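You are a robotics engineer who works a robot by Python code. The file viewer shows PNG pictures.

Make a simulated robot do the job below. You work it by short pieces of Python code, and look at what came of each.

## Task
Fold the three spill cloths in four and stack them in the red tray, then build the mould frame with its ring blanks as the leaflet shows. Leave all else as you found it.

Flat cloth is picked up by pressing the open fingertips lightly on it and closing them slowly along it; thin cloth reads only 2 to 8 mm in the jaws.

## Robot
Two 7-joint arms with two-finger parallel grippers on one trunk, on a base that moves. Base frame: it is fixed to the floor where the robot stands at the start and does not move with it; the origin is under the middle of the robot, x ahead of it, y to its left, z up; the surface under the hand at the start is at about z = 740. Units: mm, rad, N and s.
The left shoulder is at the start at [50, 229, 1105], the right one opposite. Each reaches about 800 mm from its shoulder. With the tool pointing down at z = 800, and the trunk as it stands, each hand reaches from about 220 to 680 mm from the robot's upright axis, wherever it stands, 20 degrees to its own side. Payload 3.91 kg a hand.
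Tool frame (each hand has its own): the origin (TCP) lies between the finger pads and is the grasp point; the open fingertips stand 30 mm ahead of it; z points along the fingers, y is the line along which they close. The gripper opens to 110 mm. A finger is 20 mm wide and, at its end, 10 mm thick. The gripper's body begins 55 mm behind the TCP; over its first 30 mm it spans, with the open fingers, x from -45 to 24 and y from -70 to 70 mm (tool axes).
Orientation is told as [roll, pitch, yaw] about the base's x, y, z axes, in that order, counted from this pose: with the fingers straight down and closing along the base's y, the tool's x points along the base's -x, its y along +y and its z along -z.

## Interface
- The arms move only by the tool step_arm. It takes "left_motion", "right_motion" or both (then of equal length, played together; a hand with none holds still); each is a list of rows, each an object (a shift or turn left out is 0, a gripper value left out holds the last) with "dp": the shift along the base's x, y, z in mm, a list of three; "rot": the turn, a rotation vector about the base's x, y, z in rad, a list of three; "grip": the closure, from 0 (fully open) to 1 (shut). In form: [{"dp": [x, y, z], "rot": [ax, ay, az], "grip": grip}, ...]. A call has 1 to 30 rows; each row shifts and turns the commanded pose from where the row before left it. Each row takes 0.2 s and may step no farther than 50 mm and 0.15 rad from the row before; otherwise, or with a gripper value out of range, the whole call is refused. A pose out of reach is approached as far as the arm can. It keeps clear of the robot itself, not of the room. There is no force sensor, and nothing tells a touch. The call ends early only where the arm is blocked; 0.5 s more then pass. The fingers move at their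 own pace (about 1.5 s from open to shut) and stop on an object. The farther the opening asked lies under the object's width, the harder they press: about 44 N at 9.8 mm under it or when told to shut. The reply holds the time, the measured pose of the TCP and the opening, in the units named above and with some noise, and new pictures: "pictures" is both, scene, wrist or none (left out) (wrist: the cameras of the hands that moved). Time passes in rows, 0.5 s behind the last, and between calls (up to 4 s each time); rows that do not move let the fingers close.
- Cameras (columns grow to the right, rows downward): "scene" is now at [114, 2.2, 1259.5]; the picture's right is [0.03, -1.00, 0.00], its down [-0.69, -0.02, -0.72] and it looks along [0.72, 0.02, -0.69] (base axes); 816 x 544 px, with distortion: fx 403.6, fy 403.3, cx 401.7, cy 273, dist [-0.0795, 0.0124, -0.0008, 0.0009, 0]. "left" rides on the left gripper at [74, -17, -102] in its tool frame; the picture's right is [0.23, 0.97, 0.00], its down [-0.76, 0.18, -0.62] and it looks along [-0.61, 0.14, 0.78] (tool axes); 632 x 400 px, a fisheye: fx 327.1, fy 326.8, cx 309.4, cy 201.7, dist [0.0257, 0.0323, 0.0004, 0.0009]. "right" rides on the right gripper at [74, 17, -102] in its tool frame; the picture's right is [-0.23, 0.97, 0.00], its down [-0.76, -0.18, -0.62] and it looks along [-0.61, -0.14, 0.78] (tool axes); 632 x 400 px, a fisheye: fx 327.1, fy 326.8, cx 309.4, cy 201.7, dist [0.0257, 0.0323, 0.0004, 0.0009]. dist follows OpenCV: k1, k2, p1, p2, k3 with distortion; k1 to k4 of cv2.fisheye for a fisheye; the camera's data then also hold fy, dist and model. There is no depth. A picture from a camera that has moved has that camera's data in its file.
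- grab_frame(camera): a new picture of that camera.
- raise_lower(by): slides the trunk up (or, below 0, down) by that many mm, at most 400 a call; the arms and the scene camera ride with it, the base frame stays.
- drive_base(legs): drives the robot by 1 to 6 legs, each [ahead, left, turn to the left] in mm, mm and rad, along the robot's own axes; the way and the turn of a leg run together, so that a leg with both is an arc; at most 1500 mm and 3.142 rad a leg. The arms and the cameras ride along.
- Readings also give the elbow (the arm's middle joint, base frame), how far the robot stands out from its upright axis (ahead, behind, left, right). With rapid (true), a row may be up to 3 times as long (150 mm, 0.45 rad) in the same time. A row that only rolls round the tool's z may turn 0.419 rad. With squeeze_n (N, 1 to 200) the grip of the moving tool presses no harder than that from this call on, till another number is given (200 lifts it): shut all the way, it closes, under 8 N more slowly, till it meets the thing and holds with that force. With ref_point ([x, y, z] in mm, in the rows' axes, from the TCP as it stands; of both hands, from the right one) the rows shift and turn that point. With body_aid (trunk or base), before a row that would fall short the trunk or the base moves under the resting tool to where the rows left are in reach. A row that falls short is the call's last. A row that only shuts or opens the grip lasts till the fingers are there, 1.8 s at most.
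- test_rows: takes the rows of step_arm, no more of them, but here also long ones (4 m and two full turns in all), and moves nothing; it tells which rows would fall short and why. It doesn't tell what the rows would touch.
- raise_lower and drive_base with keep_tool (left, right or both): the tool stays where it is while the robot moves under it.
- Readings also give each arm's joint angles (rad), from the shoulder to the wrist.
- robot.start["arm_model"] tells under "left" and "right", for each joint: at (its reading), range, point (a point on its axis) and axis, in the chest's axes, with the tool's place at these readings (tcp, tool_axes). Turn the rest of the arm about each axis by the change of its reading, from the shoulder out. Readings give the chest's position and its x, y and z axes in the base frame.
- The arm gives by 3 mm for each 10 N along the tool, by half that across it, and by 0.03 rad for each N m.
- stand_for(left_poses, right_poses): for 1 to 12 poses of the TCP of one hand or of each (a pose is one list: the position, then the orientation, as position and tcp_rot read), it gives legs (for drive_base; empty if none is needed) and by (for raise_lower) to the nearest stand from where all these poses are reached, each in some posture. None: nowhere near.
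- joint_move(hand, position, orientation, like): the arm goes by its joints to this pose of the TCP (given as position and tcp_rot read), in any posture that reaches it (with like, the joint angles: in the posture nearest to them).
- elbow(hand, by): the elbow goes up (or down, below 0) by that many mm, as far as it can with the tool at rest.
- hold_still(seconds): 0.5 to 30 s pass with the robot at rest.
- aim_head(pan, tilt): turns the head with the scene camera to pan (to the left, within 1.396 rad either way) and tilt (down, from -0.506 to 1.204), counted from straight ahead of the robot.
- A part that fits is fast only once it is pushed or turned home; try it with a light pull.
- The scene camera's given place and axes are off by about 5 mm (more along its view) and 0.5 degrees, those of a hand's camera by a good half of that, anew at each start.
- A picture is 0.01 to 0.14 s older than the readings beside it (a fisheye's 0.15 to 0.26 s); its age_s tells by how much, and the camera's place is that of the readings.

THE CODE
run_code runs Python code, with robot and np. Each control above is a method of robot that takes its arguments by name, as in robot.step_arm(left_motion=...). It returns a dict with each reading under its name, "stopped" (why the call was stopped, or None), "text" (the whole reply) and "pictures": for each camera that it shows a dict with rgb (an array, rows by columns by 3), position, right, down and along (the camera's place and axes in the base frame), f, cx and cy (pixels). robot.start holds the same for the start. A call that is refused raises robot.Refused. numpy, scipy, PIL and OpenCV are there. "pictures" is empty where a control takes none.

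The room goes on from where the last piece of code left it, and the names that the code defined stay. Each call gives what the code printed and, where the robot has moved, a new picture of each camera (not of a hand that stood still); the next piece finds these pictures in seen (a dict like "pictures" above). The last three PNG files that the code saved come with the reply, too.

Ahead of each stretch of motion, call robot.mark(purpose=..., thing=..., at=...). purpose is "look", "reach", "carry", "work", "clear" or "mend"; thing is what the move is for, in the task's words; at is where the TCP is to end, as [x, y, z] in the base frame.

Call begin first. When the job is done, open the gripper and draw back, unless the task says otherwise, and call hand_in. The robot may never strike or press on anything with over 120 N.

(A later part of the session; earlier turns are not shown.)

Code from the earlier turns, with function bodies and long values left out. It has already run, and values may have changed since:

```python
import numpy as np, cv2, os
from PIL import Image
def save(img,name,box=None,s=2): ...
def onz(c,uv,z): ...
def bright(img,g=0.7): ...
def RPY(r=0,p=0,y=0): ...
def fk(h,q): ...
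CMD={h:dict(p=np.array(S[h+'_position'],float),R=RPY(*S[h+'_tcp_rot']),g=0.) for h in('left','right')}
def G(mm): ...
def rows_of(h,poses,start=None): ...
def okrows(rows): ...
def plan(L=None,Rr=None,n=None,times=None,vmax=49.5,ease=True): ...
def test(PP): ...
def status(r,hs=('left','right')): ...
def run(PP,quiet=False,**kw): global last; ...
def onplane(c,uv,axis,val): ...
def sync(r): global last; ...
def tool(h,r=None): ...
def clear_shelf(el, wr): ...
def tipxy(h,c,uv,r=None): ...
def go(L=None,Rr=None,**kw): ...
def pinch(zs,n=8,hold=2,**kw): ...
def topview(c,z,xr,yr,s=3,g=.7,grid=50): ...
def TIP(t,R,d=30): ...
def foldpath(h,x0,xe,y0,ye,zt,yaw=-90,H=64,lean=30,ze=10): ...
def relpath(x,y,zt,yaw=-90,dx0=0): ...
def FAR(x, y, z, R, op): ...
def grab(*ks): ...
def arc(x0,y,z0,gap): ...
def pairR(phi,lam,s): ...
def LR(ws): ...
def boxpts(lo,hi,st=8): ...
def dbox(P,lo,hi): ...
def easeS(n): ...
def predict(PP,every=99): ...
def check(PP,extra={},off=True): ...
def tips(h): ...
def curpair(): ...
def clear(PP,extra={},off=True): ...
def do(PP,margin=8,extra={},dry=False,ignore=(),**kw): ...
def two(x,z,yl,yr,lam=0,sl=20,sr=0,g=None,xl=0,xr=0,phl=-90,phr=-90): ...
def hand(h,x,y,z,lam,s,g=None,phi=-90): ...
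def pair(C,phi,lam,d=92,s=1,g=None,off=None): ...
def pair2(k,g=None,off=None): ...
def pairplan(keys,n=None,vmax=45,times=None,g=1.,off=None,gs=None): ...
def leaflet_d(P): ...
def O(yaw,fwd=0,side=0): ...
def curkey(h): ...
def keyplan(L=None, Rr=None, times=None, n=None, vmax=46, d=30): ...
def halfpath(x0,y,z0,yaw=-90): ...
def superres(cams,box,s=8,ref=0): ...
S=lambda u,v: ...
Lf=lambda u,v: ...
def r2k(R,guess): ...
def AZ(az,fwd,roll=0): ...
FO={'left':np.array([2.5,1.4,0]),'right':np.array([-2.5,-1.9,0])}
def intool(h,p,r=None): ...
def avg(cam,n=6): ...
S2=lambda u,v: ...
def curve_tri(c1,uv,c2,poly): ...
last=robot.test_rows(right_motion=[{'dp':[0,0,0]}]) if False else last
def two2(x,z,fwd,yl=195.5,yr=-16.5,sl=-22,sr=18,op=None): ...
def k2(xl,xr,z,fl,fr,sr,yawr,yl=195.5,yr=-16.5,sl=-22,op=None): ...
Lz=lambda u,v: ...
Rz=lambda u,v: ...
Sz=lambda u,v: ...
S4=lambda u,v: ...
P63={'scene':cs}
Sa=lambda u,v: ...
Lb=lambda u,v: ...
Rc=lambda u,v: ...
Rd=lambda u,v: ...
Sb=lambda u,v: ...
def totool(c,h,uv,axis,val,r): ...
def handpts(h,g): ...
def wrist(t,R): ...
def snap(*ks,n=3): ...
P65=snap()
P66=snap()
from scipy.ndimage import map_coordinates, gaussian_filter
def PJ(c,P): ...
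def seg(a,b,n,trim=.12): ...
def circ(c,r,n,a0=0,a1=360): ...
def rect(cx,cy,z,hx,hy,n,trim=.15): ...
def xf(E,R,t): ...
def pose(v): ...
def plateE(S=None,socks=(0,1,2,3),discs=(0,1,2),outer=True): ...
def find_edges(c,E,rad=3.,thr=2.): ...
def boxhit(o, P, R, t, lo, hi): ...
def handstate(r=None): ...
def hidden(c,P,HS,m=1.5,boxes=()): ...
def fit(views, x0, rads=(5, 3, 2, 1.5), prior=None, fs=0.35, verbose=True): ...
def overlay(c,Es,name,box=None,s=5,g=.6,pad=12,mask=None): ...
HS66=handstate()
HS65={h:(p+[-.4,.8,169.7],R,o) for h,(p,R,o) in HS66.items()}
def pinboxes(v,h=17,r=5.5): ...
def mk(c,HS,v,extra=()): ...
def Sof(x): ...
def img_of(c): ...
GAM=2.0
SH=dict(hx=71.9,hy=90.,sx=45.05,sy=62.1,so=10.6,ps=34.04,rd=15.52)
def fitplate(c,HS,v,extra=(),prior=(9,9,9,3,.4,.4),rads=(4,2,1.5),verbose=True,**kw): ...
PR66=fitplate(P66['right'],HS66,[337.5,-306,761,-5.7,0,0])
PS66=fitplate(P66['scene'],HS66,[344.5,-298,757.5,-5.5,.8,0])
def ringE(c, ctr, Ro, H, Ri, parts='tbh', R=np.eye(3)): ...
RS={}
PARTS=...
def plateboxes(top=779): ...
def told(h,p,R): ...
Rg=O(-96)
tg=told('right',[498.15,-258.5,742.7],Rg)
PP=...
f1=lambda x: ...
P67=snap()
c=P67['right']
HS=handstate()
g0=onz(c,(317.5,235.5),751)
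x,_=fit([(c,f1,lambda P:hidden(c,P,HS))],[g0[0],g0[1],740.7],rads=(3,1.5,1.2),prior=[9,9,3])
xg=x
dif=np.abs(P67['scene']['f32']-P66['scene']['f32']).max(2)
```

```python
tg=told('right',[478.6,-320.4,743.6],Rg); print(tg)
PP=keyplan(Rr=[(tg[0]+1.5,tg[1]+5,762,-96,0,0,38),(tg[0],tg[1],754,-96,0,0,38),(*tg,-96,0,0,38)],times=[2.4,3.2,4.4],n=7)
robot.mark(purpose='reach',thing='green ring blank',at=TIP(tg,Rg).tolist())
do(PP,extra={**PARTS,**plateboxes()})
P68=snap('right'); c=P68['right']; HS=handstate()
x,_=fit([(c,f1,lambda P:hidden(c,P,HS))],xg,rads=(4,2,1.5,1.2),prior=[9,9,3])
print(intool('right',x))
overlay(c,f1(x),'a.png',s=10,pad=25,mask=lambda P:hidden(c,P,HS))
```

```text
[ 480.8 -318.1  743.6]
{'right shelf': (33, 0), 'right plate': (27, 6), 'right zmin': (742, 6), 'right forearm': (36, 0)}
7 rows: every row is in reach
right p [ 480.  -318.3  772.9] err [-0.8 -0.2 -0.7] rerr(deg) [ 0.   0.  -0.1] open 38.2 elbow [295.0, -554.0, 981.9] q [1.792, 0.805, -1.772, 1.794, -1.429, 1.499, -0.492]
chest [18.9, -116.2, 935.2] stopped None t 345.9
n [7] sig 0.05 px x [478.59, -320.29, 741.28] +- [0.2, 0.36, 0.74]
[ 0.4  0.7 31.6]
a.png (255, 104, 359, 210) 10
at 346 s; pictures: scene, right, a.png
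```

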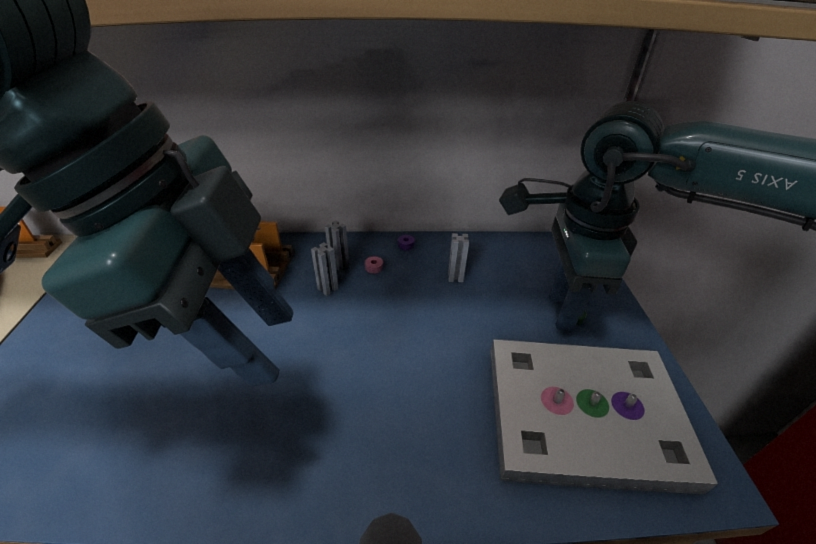

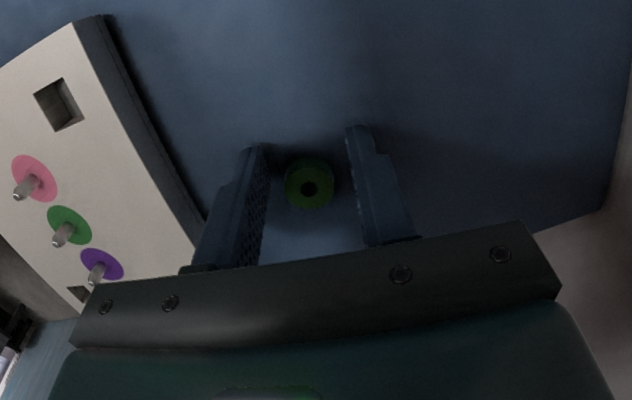

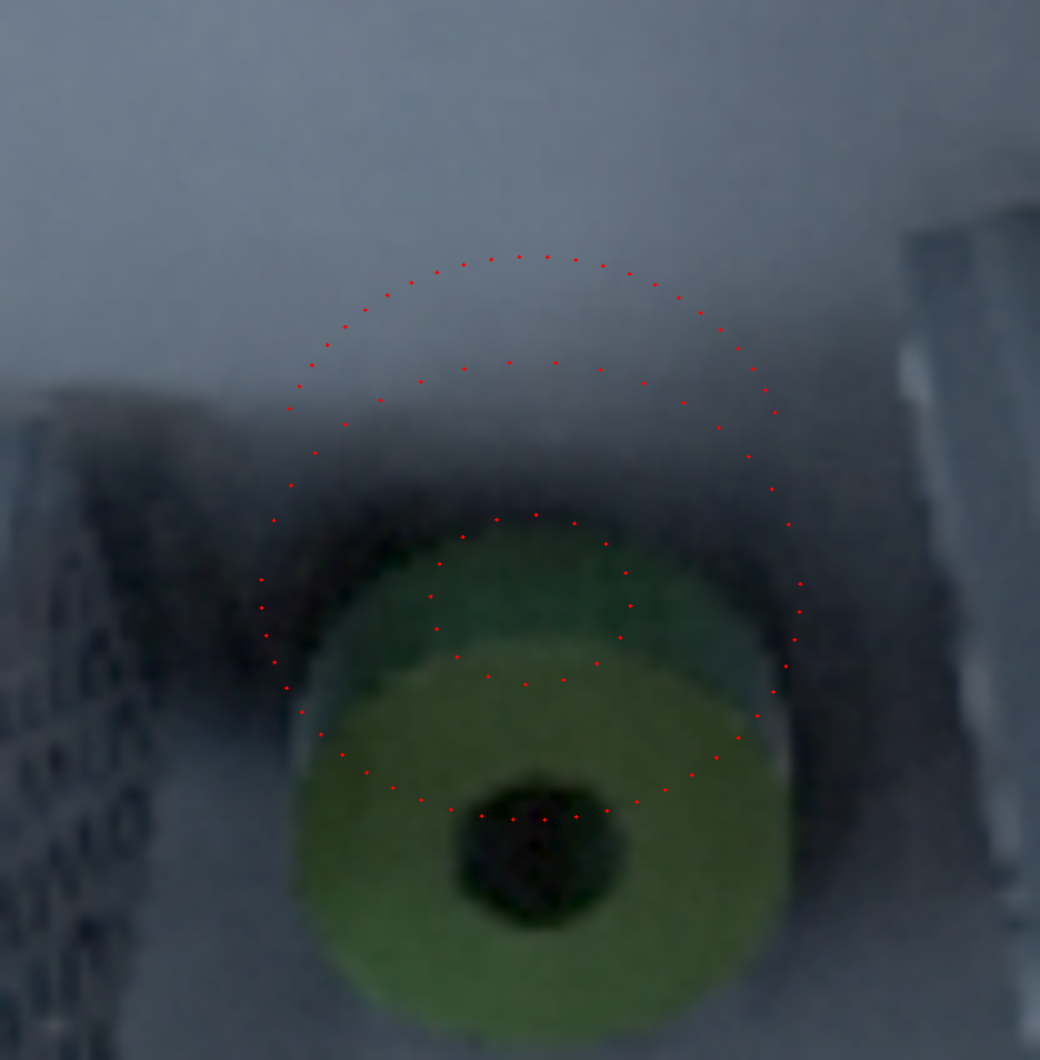

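```python
P68=snap('right','scene',n=4); c=P68['right']
def fitring(c,uv,HS,z=741.7,sz=1.5,thr=None):
    g0=onz(c,uv,z+10.3); f=lambda x: ringE(c,np.array(x[:3]),12.,10.3,4.45,'tnbh')
    x,_=fit([(c,f,lambda P:hidden(c,P,HS,m=.7))],[g0[0],g0[1],z],rads=(3,1.5,1.2),prior=[9,9,sz]); return x,f
def find_edges(c,E,rad=3.,thr=1.6):
    uv=PJ(c,E[:,:3]); t=PJ(c,E[:,:3]+.3*E[:,3:])-uv; t/=np.linalg.norm(t,axis=1,keepdims=True)+1e-9; nrm=np.c_[-t[:,1],t[:,0]]
    s=np.arange(-rad-1,rad+1.01,.25); I=img_of(c); prof=0
    for o in(-.8,0,.8):
        Q=uv[:,None]+s[None,:,None]*nrm[:,None]+o*t[:,None]
        prof=prof+np.stack([map_coordinates(I[...,k],[Q[...,1],Q[...,0]],order=3,mode='nearest',prefilter=False) for k in range(3)],-1)/3
    lvl=(np.maximum(prof.mean(1),.05)*GAM/100)**(1/GAM)  # local grey level /100
    prof=prof/np.maximum(lvl.mean(1),.12)[:,None,None]**(GAM-1)
    g=np.linalg.norm(prof[:,4:]-prof[:,:-4],axis=2); ss=s[2:-2]
    k=np.argmax((g*np.exp(-.5*(ss/(rad*1.1))**2))[:,1:-1],1)+1; i=np.arange(len(E))
    for _ in range(3): k=np.clip(k+np.where(g[i,k+1]>g[i,k],1,np.where(g[i,k-1]>g[i,k],-1,0)),1,len(ss)-2)
    a,b,cc=g[i,k-1],g[i,k],g[i,k+1]; off=ss[k]+.25*np.clip(.5*(a-cc)/(a-2*b+cc-1e-9),-1,1)
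    H,W=I.shape[:2]; ok=(b>thr)&(b>=a)&(b>=cc)&(uv[:,0]>3)&(uv[:,0]<W-4)&(uv[:,1]>3)&(uv[:,1]<H-4)
    return uv+off[:,None]*nrm,nrm,ok,b
x,f=fitring(c,(308.7,188.7),HS); print(intool('right',x),'shift',x-xg,'first shift',xg[:2]-[498.15,-258.5])
overlay(c,f(x),'a.png',s=10,pad=25,g=.45,mask=lambda P:hidden(c,P,HS,m=.7))
print('scene before',onz(P67['scene'],(575.5,310),748.2)); fitplate(c,HS,PR66)
save(bright(P68['scene']['rgb'],.5),'b.png',(530,270,630,350),10)
```

```text
n [76] sig 0.26 px x [473.96, -334.59, 739.99] +- [0.11, 0.29, 0.4]
[-14.3  -2.4  32.9] shift [ -4.7 -14.3  -1.7] first shift [-19.5 -61.7]
a.png (258, 131, 358, 233) 10
scene before [ 478.3 -327.3  748.2]
n [172] sig 0.14 px x [337.59, -305.17, 760.19, -6.03, 0.31, 0.1] +- [0.05, 0.02, 0.04, 0.03, 0.03, 0.03]
at 346 s; pictures: a.png, b.png
```

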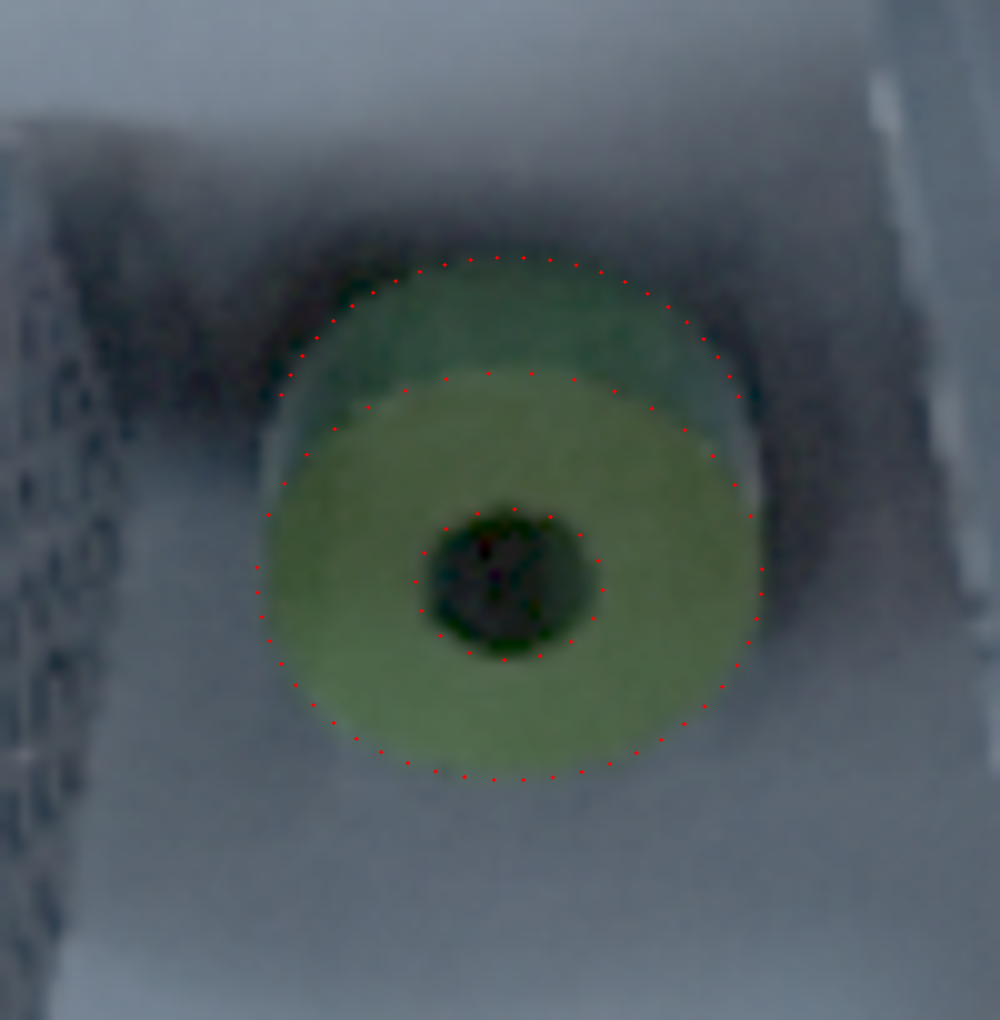

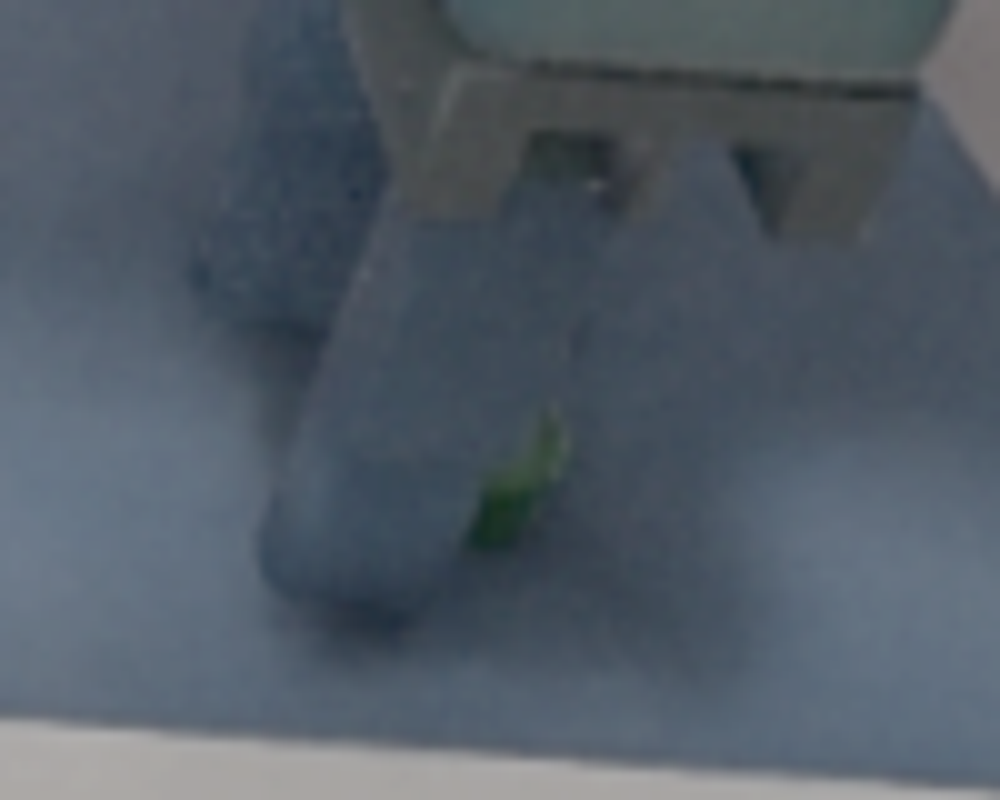

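```python
def still(PP,k=2): return {h:v+[v[-1]]*k for h,v in PP.items()}
def grip(h,mm0,n=3,**kw):
    c=CMD[h]; return run({h:[(c['p'],c['R'],G(mm0)),(c['p'],c['R'],1.)]},**kw)
t=tips('right')+Rg@np.array([-14.0,-2.4,0.3])
PP=keyplan(Rr=[(*t,None,None,None,33)],n=3)
do(PP,extra=plateboxes(),quiet=True)
robot.mark(purpose='work',thing='green ring blank',at=CMD['right']['p'].tolist())
r=grip('right',26)
P69=snap('right',n=4); c=P69['right']; HS=handstate()
x,f=fitring(c,(306,164),HS,z=741); print(intool('right',x))
overlay(c,f(x),'a.png',s=10,pad=25,g=.45,mask=lambda P:hidden(c,P,HS,m=.7)); fitplate(c,HS,PR66)
```

```text
{'right plate': (26, 2), 'right zmin': (742, 2)}
3 rows: every row is in reach
right p [ 476.6 -331.6  773.6] err [-0.3  0.2  0.3] rerr(deg) [-0.  -0.1 -0.1] open 23.8 elbow [286.1, -563.9, 980.0] q [1.794, 0.846, -1.772, 1.812, -1.435, 1.504, -0.515]
chest [18.8, -116.1, 935.2] stopped None t 347.8
n [64] sig 0.21 px x [474.67, -334.44, 742.72] +- [0.05, 0.11, 0.21]
[-0.5  0.2 30.9]
a.png (255, 106, 353, 213) 10
n [190] sig 0.18 px x [337.65, -304.91, 762.25, -6.0, 0.42, 0.25] +- [0.06, 0.02, 0.05, 0.03, 0.04, 0.03]
at 348 s; pictures: scene, right, a.png
```

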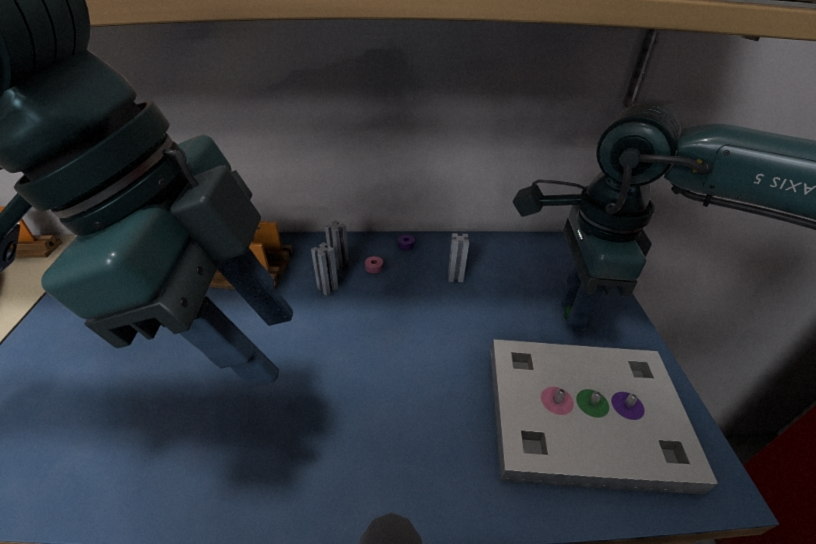

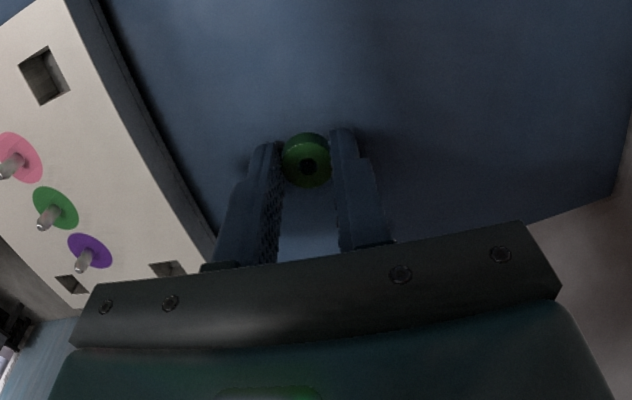

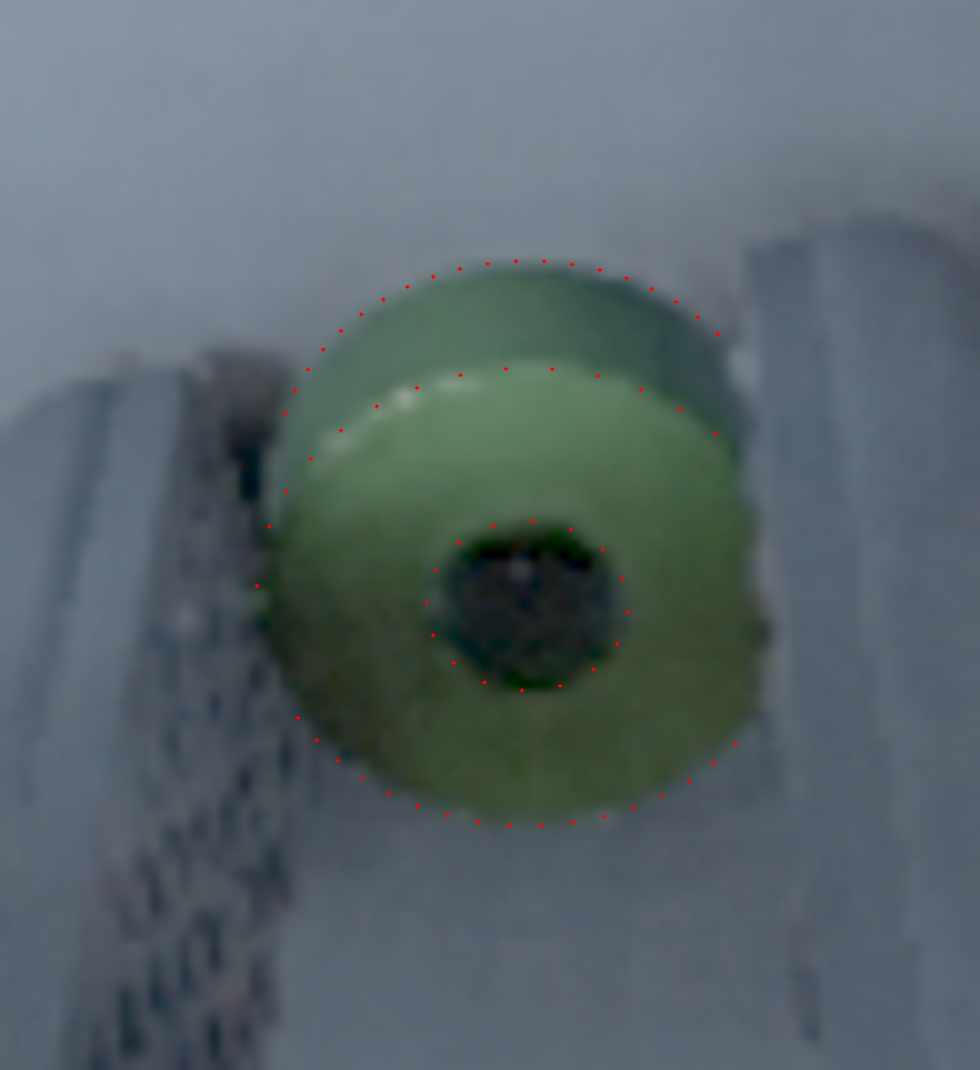

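```python
PR69=fitplate(c,HS,[337.65,-304.9,762.25,-6,.3,.2],prior=(9,9,9,3,.2,.2))
Rp,tp=pose(PR69)
fb=lambda x: xf(seg((SH['hx'],-40,-x[0]),(SH['hx'],88,-x[0]),30),Rp,tp)
th,_=fit([(c,fb,lambda P:hidden(c,P,HS))],[20.],rads=(3,1.5))
cs_=P67['scene']; Rs_,ts_=pose(PS66); fb2=lambda x: xf(seg((-SH['hx'],-88,-x[0]),(-SH['hx'],88,-x[0]),30),Rs_,ts_); fit([(cs_,fb2,None)],[20.],rads=(2,1.5))
zt=(Rp@np.array([137,-15,-20.])+tp)[2]; print('table',zt)
f=lambda x: ringE(c,np.array([x[0],x[1],742.2]),x[2],x[3],x[4],'tnbh')
y,_=fit([(c,f,lambda P:hidden(c,P,HS,m=1.2))],[474.6,-334.6,12,10.2,4.4],rads=(1.5,1.2))
# pin shape
def pinE(c,base,r,h1,h2,r2):
    o=np.array(c['position'])-base; az=np.arctan2(o[1],o[0]); u=np.array([-np.sin(az),np.cos(az),0])
    return np.concatenate([seg(base+s*r*u+[0,0,1],base+s*r*u+[0,0,h1],8,.05) for s in(1,-1)]+[circ(base,r,8,np.degrees(az)-50,np.degrees(az)+50),circ(base+[0,0,h2],r2,8,np.degrees(az)+130,np.degrees(az)+230)])
fp=lambda x: np.concatenate([pinE(c,Rp@np.array([0,k*SH['ps'],0])+tp,x[0],11,x[1],2.6) for k in(0,-1)])
pp,_=fit([(c,fp,None)],[4,16],rads=(2.5,1.5))
overlay(c,[fp(pp),fb(th)],'a.png',s=9,box=(0,120,150,290),g=.7)
```

```text
n [190] sig 0.17 px x [337.65, -304.91, 762.25, -6.0, 0.42, 0.25] +- [0.06, 0.02, 0.05, 0.03, 0.04, 0.03]
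n [30] sig 0.09 px x [21.55] +- [0.02]
n [29] sig 0.57 px x [19.97] +- [0.67]
table 741.531922829082
n [60] sig 0.22 px x [474.56, -334.78, 12.09, 10.23, 4.53] +- [0.04, 0.07, 0.05, 0.14, 0.06]
n [62] sig 0.25 px x [3.91, 15.63] +- [0.04, 0.06]
a.png (0, 120, 150, 290) 7.06
at 348 s; pictures: a.png
```

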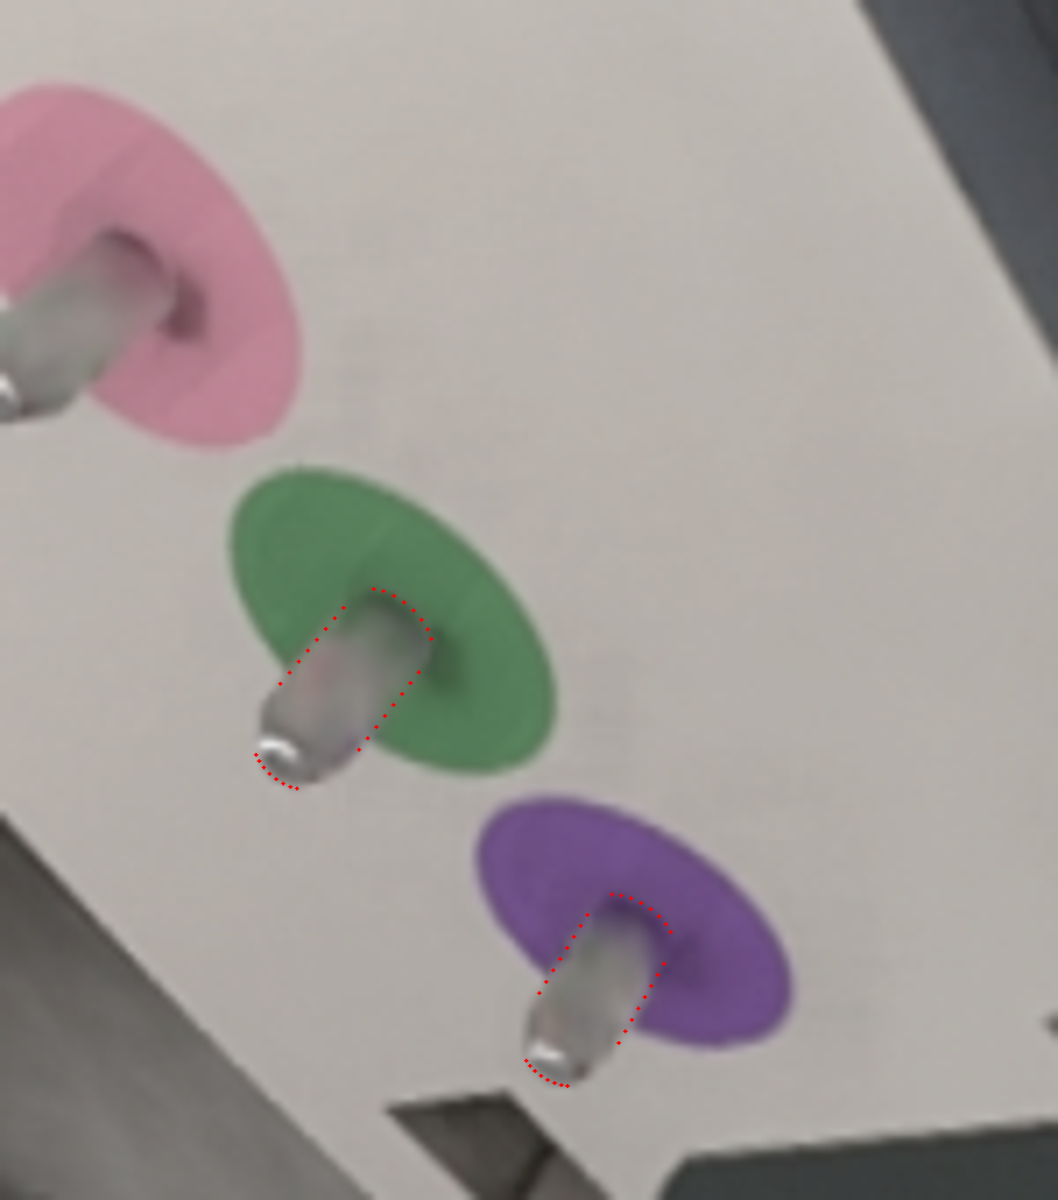

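```python
def rawtool(h,p,r=None):
    r=r or last; return RPY(*r[h+'_tcp_rot']).T@(np.array(p)-np.array(r[h+'_position']))
ringT=rawtool('right',[474.56,-334.78,742.2]); print(ringT)
PLr=np.array([337.5,-305.2,762.,-5.8,0,0])
def pinpos(PL,i): R,t=pose(PL); return R@np.array([0,(1-i)*SH['ps'],0])+t
def tip_for(pt,R,loc): return np.array(pt,float)-R@loc+R[:,2]*30
th_=tip_for(pinpos(PLr,1)+[0,0,20.5],Rg,ringT); print(th_)
t0=tips('right')
PP=still(keyplan(Rr=[(t0[0]-3,t0[1]+1,760),(445,-324,775),(390,-312,785),(*th_,)],times=[1.3,3,5.2,8],n=9))
robot.mark(purpose='carry',thing='green ring blank',at=(th_+[0,0,9.5]).tolist())
do(PP,extra={'plate':plateboxes()['plate']},margin=6)
P70=snap(); HS=handstate(); c=P70['right']
def ringbox(ctr): return [(np.eye(3),np.array(ctr),(-13,-13,-.5),(13,13,11))]
rb=HS['right'][0]+HS['right'][1]@ringT
PR=fitplate(c,HS,PLr,extra=ringbox(rb),prior=(9,9,9,3,.3,.3))
fr=lambda x: ringE(c,np.array(x[:3]),12.05,10.2,4.5,'tnbh')
x,_=fit([(c,fr,lambda P:hidden(c,P,HS,m=1.2))],rb,rads=(2,1.5,1.2),prior=[9,9,.1])
print('ring',rb,x,'pin',pinpos(PR,1),'diff',x-pinpos(PR,1))
overlay(c,[xf(plateE(),*pose(PR)),fr(x)],'a.png',mask=lambda P:hidden(c,P,HS))
save(bright(P70['scene']['rgb'],.6),'b.png',(530,330,680,450),8)
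```

```text
[-3.4 -1.8 31.4]
[ 339.6 -302.   783.9]
{'right shelf': (14, 4), 'right plate': (17, 3), 'right zmin': (746, 0), 'right forearm': (20, 4)}
11 rows: every row is in reach
right p [ 338.8 -302.1  813.9] err [-0.8 -0.1  0. ] rerr(deg) [-0.1  0.  -0.1] open 23.8 elbow [250.0, -589.1, 1001.9] q [1.939, 0.97, -1.7, 2.318, -1.3, 1.562, -0.127]
chest [18.8, -116.1, 935.0] stopped None t 350.1
n [174] sig 0.16 px x [337.85, -305.56, 761.73, -5.71, 0.12, 0.3] +- [0.02, 0.02, 0.03, 0.01, 0.03, 0.04]
n [58] sig 0.31 px x [337.01, -305.21, 782.58] +- [0.07, 0.11, 0.18]
ring [ 336.7 -305.3  782.5] [ 337.  -305.2  782.6] pin [ 337.9 -305.6  761.7] diff [-0.8  0.3 20.9]
a.png (112, 0, 454, 232) 4.09
at 350 s; pictures: scene, right, a.png, b.png
```

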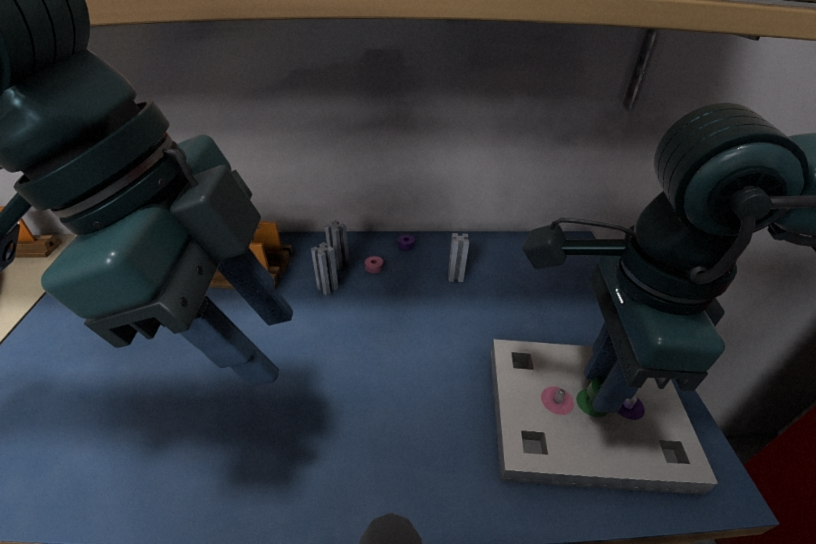

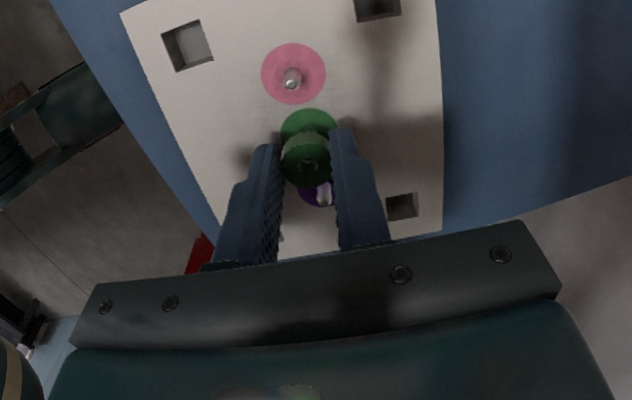

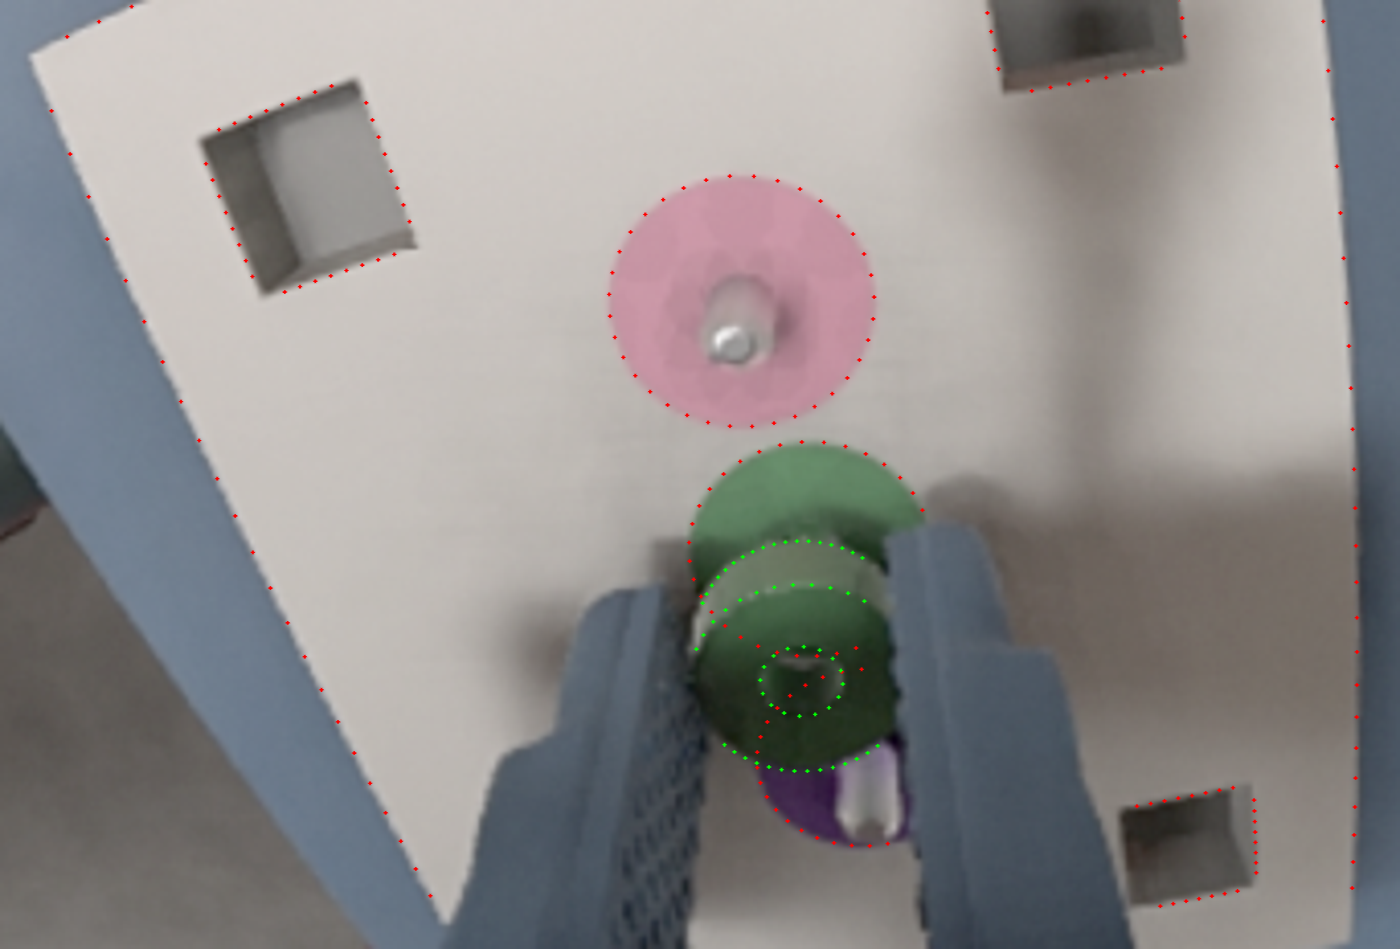

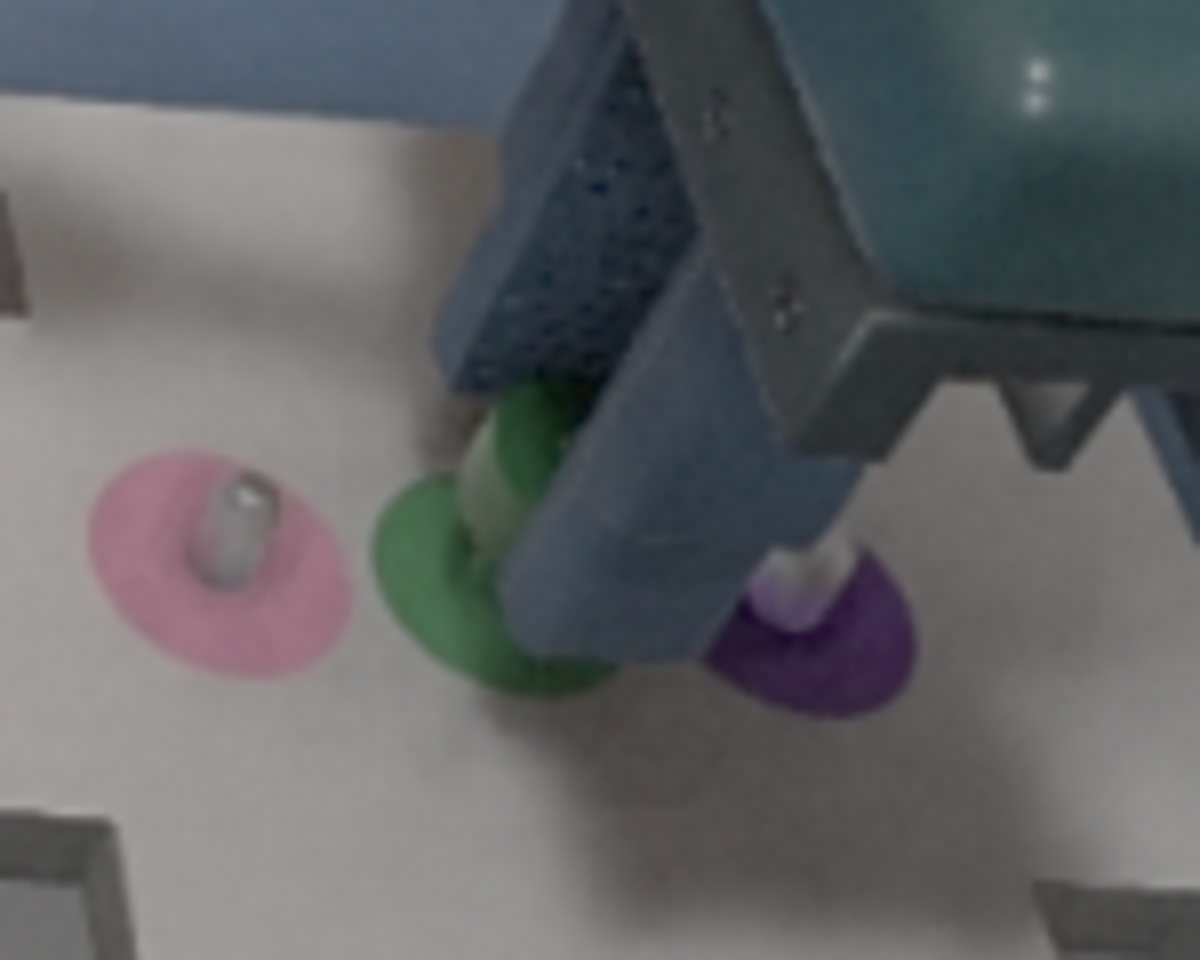

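```python
def vmove(h,ds,st=0,g=None,**kw):
    c=CMD[h]; rows=[(c['p']+np.array(d_,float),c['R'],c['g'] if g is None else g) for d_ in ds]; return run({h:rows+[rows[-1]]*st},**kw)
dx,dy=.95,-.3
r=vmove('right',[(dx,dy,-1.5),(dx,dy,-4),(dx,dy,-7),(dx,dy,-11),(dx,dy,-15),(dx,dy,-18),(dx,dy,-19.5)],st=1)
def ringstate(i,h='right',name='a.png',ext=()):
    P=snap(h); HS=handstate(); c=P[h]; rb=HS[h][0]+HS[h][1]@ringT
    PR=fitplate(c,HS,PLr,extra=ringbox(rb)+list(ext),prior=(9,9,9,3,.3,.3))
    fr=lambda x: ringE(c,np.array(x[:3]),12.05,10.2,4.5,'tnbh')
    x,_=fit([(c,fr,lambda P:hidden(c,P,HS,m=1.2))],rb,rads=(2,1.5,1.2),prior=[9,9,.1],verbose=False)
    print('ring-pin (model)',np.round(rb-pinpos(PR,i),2).tolist(),'(fit)',np.round(x-pinpos(PR,i),2).tolist())
    overlay(c,[xf(plateE(),*pose(PR)),fr(x)],name,box=(230,50,400,240),s=6,mask=lambda P:hidden(c,P,HS)); return x-pinpos(PR,i),PR
ringstate(1);
```

```text
right p [ 340.3 -300.7  797.6] err [-0.2  1.6  3.2] rerr(deg) [-0.  -0.1 -0.1] open 23.8 elbow [253.1, -588.1, 994.0] q [1.899, 0.967, -1.721, 2.323, -1.353, 1.532, -0.122]
chest [18.4, -115.8, 935.2] stopped None t 351.8
n [161] sig 0.19 px x [337.47, -305.38, 761.76, -5.71, -0.21, 0.2] +- [0.02, 0.02, 0.04, 0.02, 0.05, 0.05]
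ring-pin (model) [0.79, 1.5, 4.44] (fit) [0.96, 1.75, 4.47]
a.png (230, 50, 400, 240) 6
at 352 s; pictures: scene, right, a.png
```

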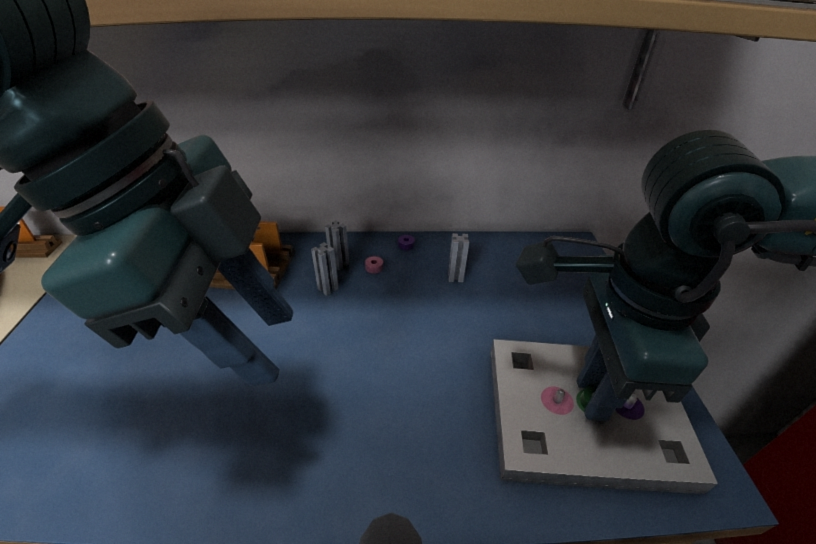

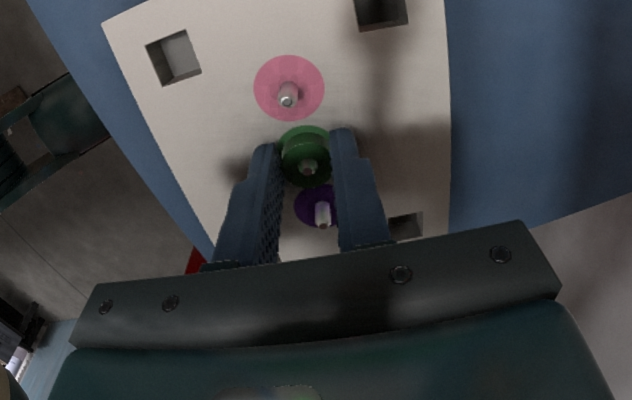

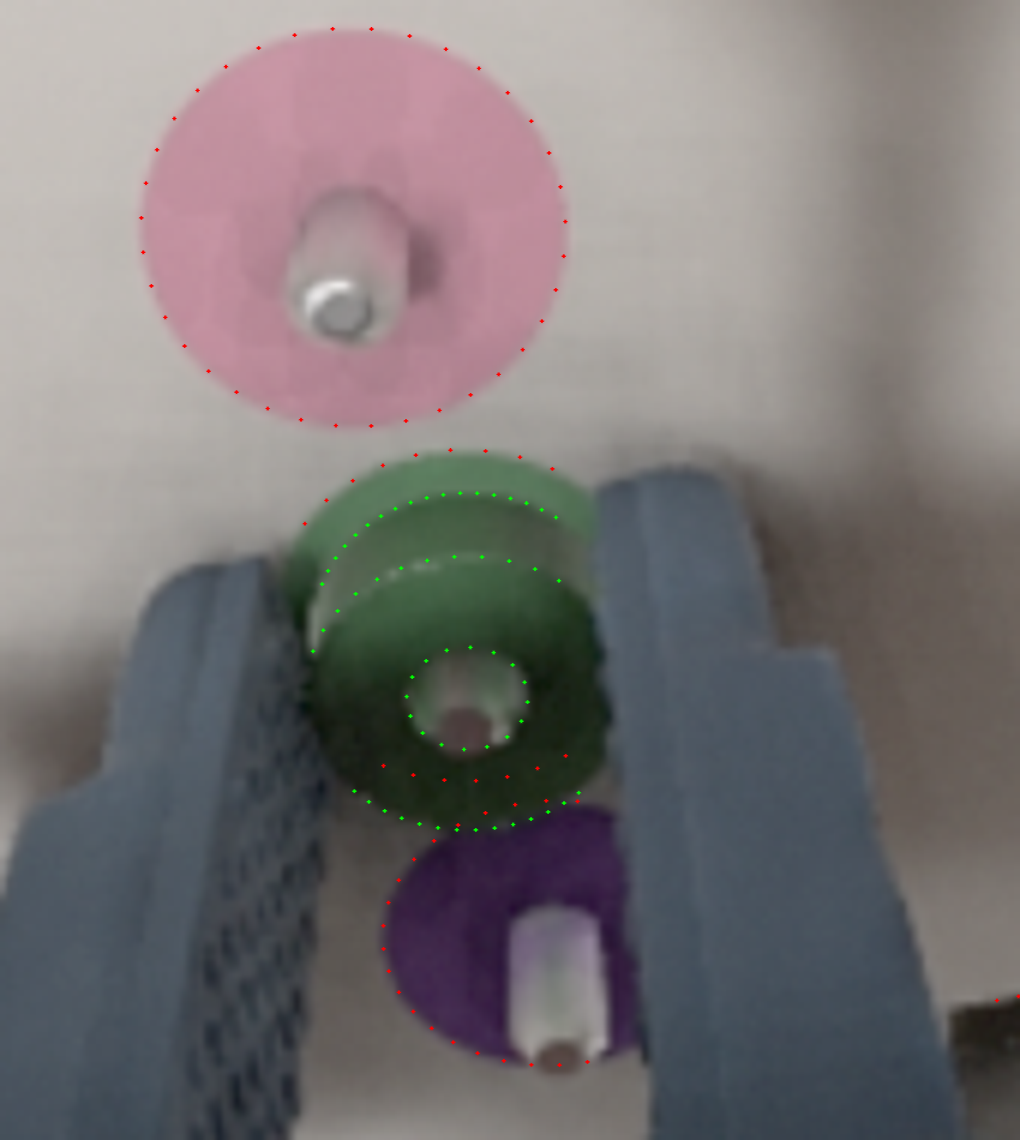

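```python
robot.mark(purpose='work',thing='green ring blank',at=(CMD['right']['p']+[0,1.4,0]).tolist())
r=vmove('right',[(0,1.3,-1),(0,1.3,-3),(0,1.3,-5)],st=2)
ringstate(1);
```

```text
right p [ 340.3 -300.6  797.6] err [-0.2  0.4  8.2] rerr(deg) [-0.2 -0.1 -0.2] open 23.8 elbow [254.1, -588.1, 993.9] q [1.897, 0.963, -1.721, 2.323, -1.354, 1.536, -0.12]
chest [18.2, -115.9, 935.2] stopped None t 352.9
n [160] sig 0.19 px x [337.47, -305.48, 761.75, -5.71, -0.0, 0.24] +- [0.02, 0.02, 0.04, 0.02, 0.05, 0.05]
ring-pin (model) [0.77, 1.61, 4.46] (fit) [0.93, 1.84, 4.48]
a.png (230, 50, 400, 240) 6
at 353 s; pictures: scene, a.png
```

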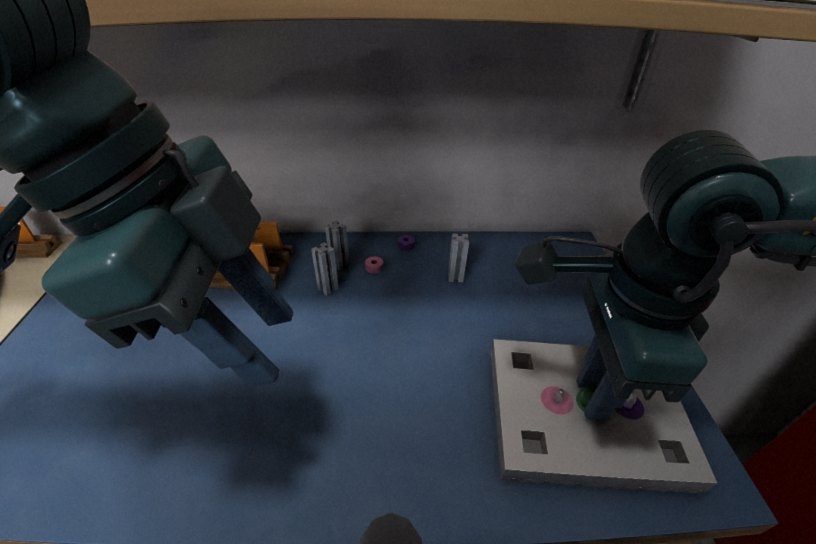

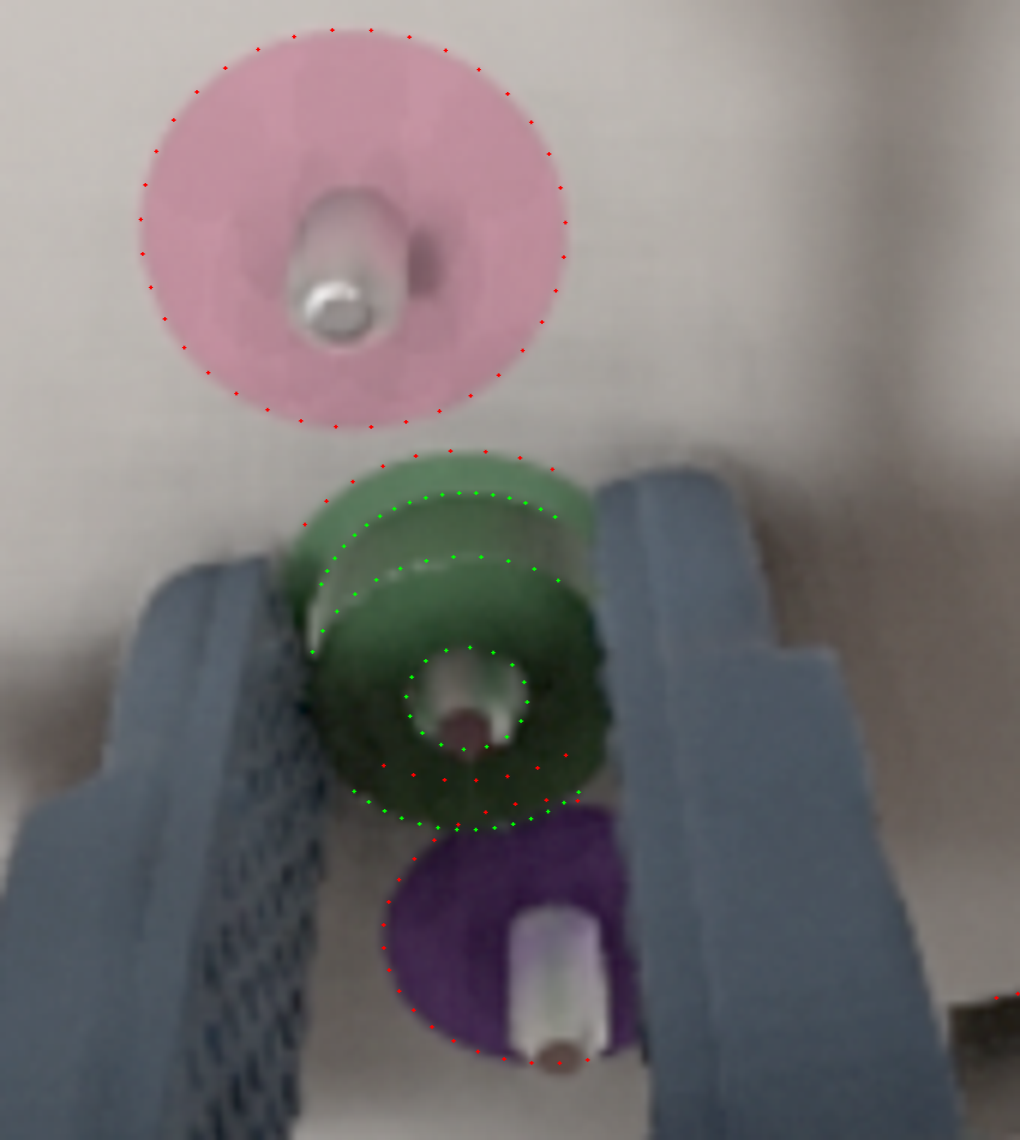

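```python
P71=snap(n=4); HS=handstate()
for nm,c,HS_,v in(('L66',P66['left'],HS66,[348,-302,760,-5.7,0,0]),('L65',P65['left'],HS65,[348,-302,760,-5.7,0,0]),('S63',P63['scene'],{},[343,-292,759,-5.7,0,0])):
    v=fitplate(c,HS_,v,prior=(15,15,9,3,.7,.7),rads=(7,4,2,1.5)); R_,t_=pose(v)
    fb=lambda x: xf(seg((-70,SH['hy'],-x[0]),(70,SH['hy'],-x[0]),40),R_,t_)
    th,_=fit([(c,fb,lambda P:hidden(c,P,HS_))],[22.],rads=(2.5,1.5))
    if nm=='L66': PL66=v; overlay(c,[xf(plateE(),R_,t_),fb(th)],'a.png',s=9)
    if nm=='S63':
        fb=lambda x: xf(seg((-SH['hx'],-88,-x[0]),(-SH['hx'],88,-x[0]),40),R_,t_); fit([(c,fb,None)],[22.],rads=(2.5,1.5))
save(bright(P71['left']['rgb'],.6),'b.png',(255,160,345,240),13)
save(bright(P71['scene']['rgb'],.6),'c.png',(535,360,655,440),10)
```

```text
n [157] sig 0.15 px x [348.66, -301.65, 758.88, -5.64, 0.19, 0.04] +- [0.08, 0.37, 0.21, 0.05, 0.06, 0.07]
n [34] sig 0.70 px x [19.71] +- [0.54]
a.png (218, 140, 375, 255) 8.92
n [270] sig 0.13 px x [348.63, -297.87, 759.62, -5.63, 0.53, 0.08] +- [0.04, 0.19, 0.2, 0.03, 0.04, 0.06]
n [39] sig 0.17 px x [19.08] +- [0.1]
n [335] sig 0.11 px x [345.08, -294.58, 755.17, -5.51, 0.9, 0.17] +- [0.09, 0.12, 0.16, 0.02, 0.03, 0.03]
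n [40] sig 0.11 px x [19.17] +- [0.06]
n [40] sig 0.16 px x [20.55] +- [0.08]
at 353 s; pictures: a.png, b.png, c.png
```

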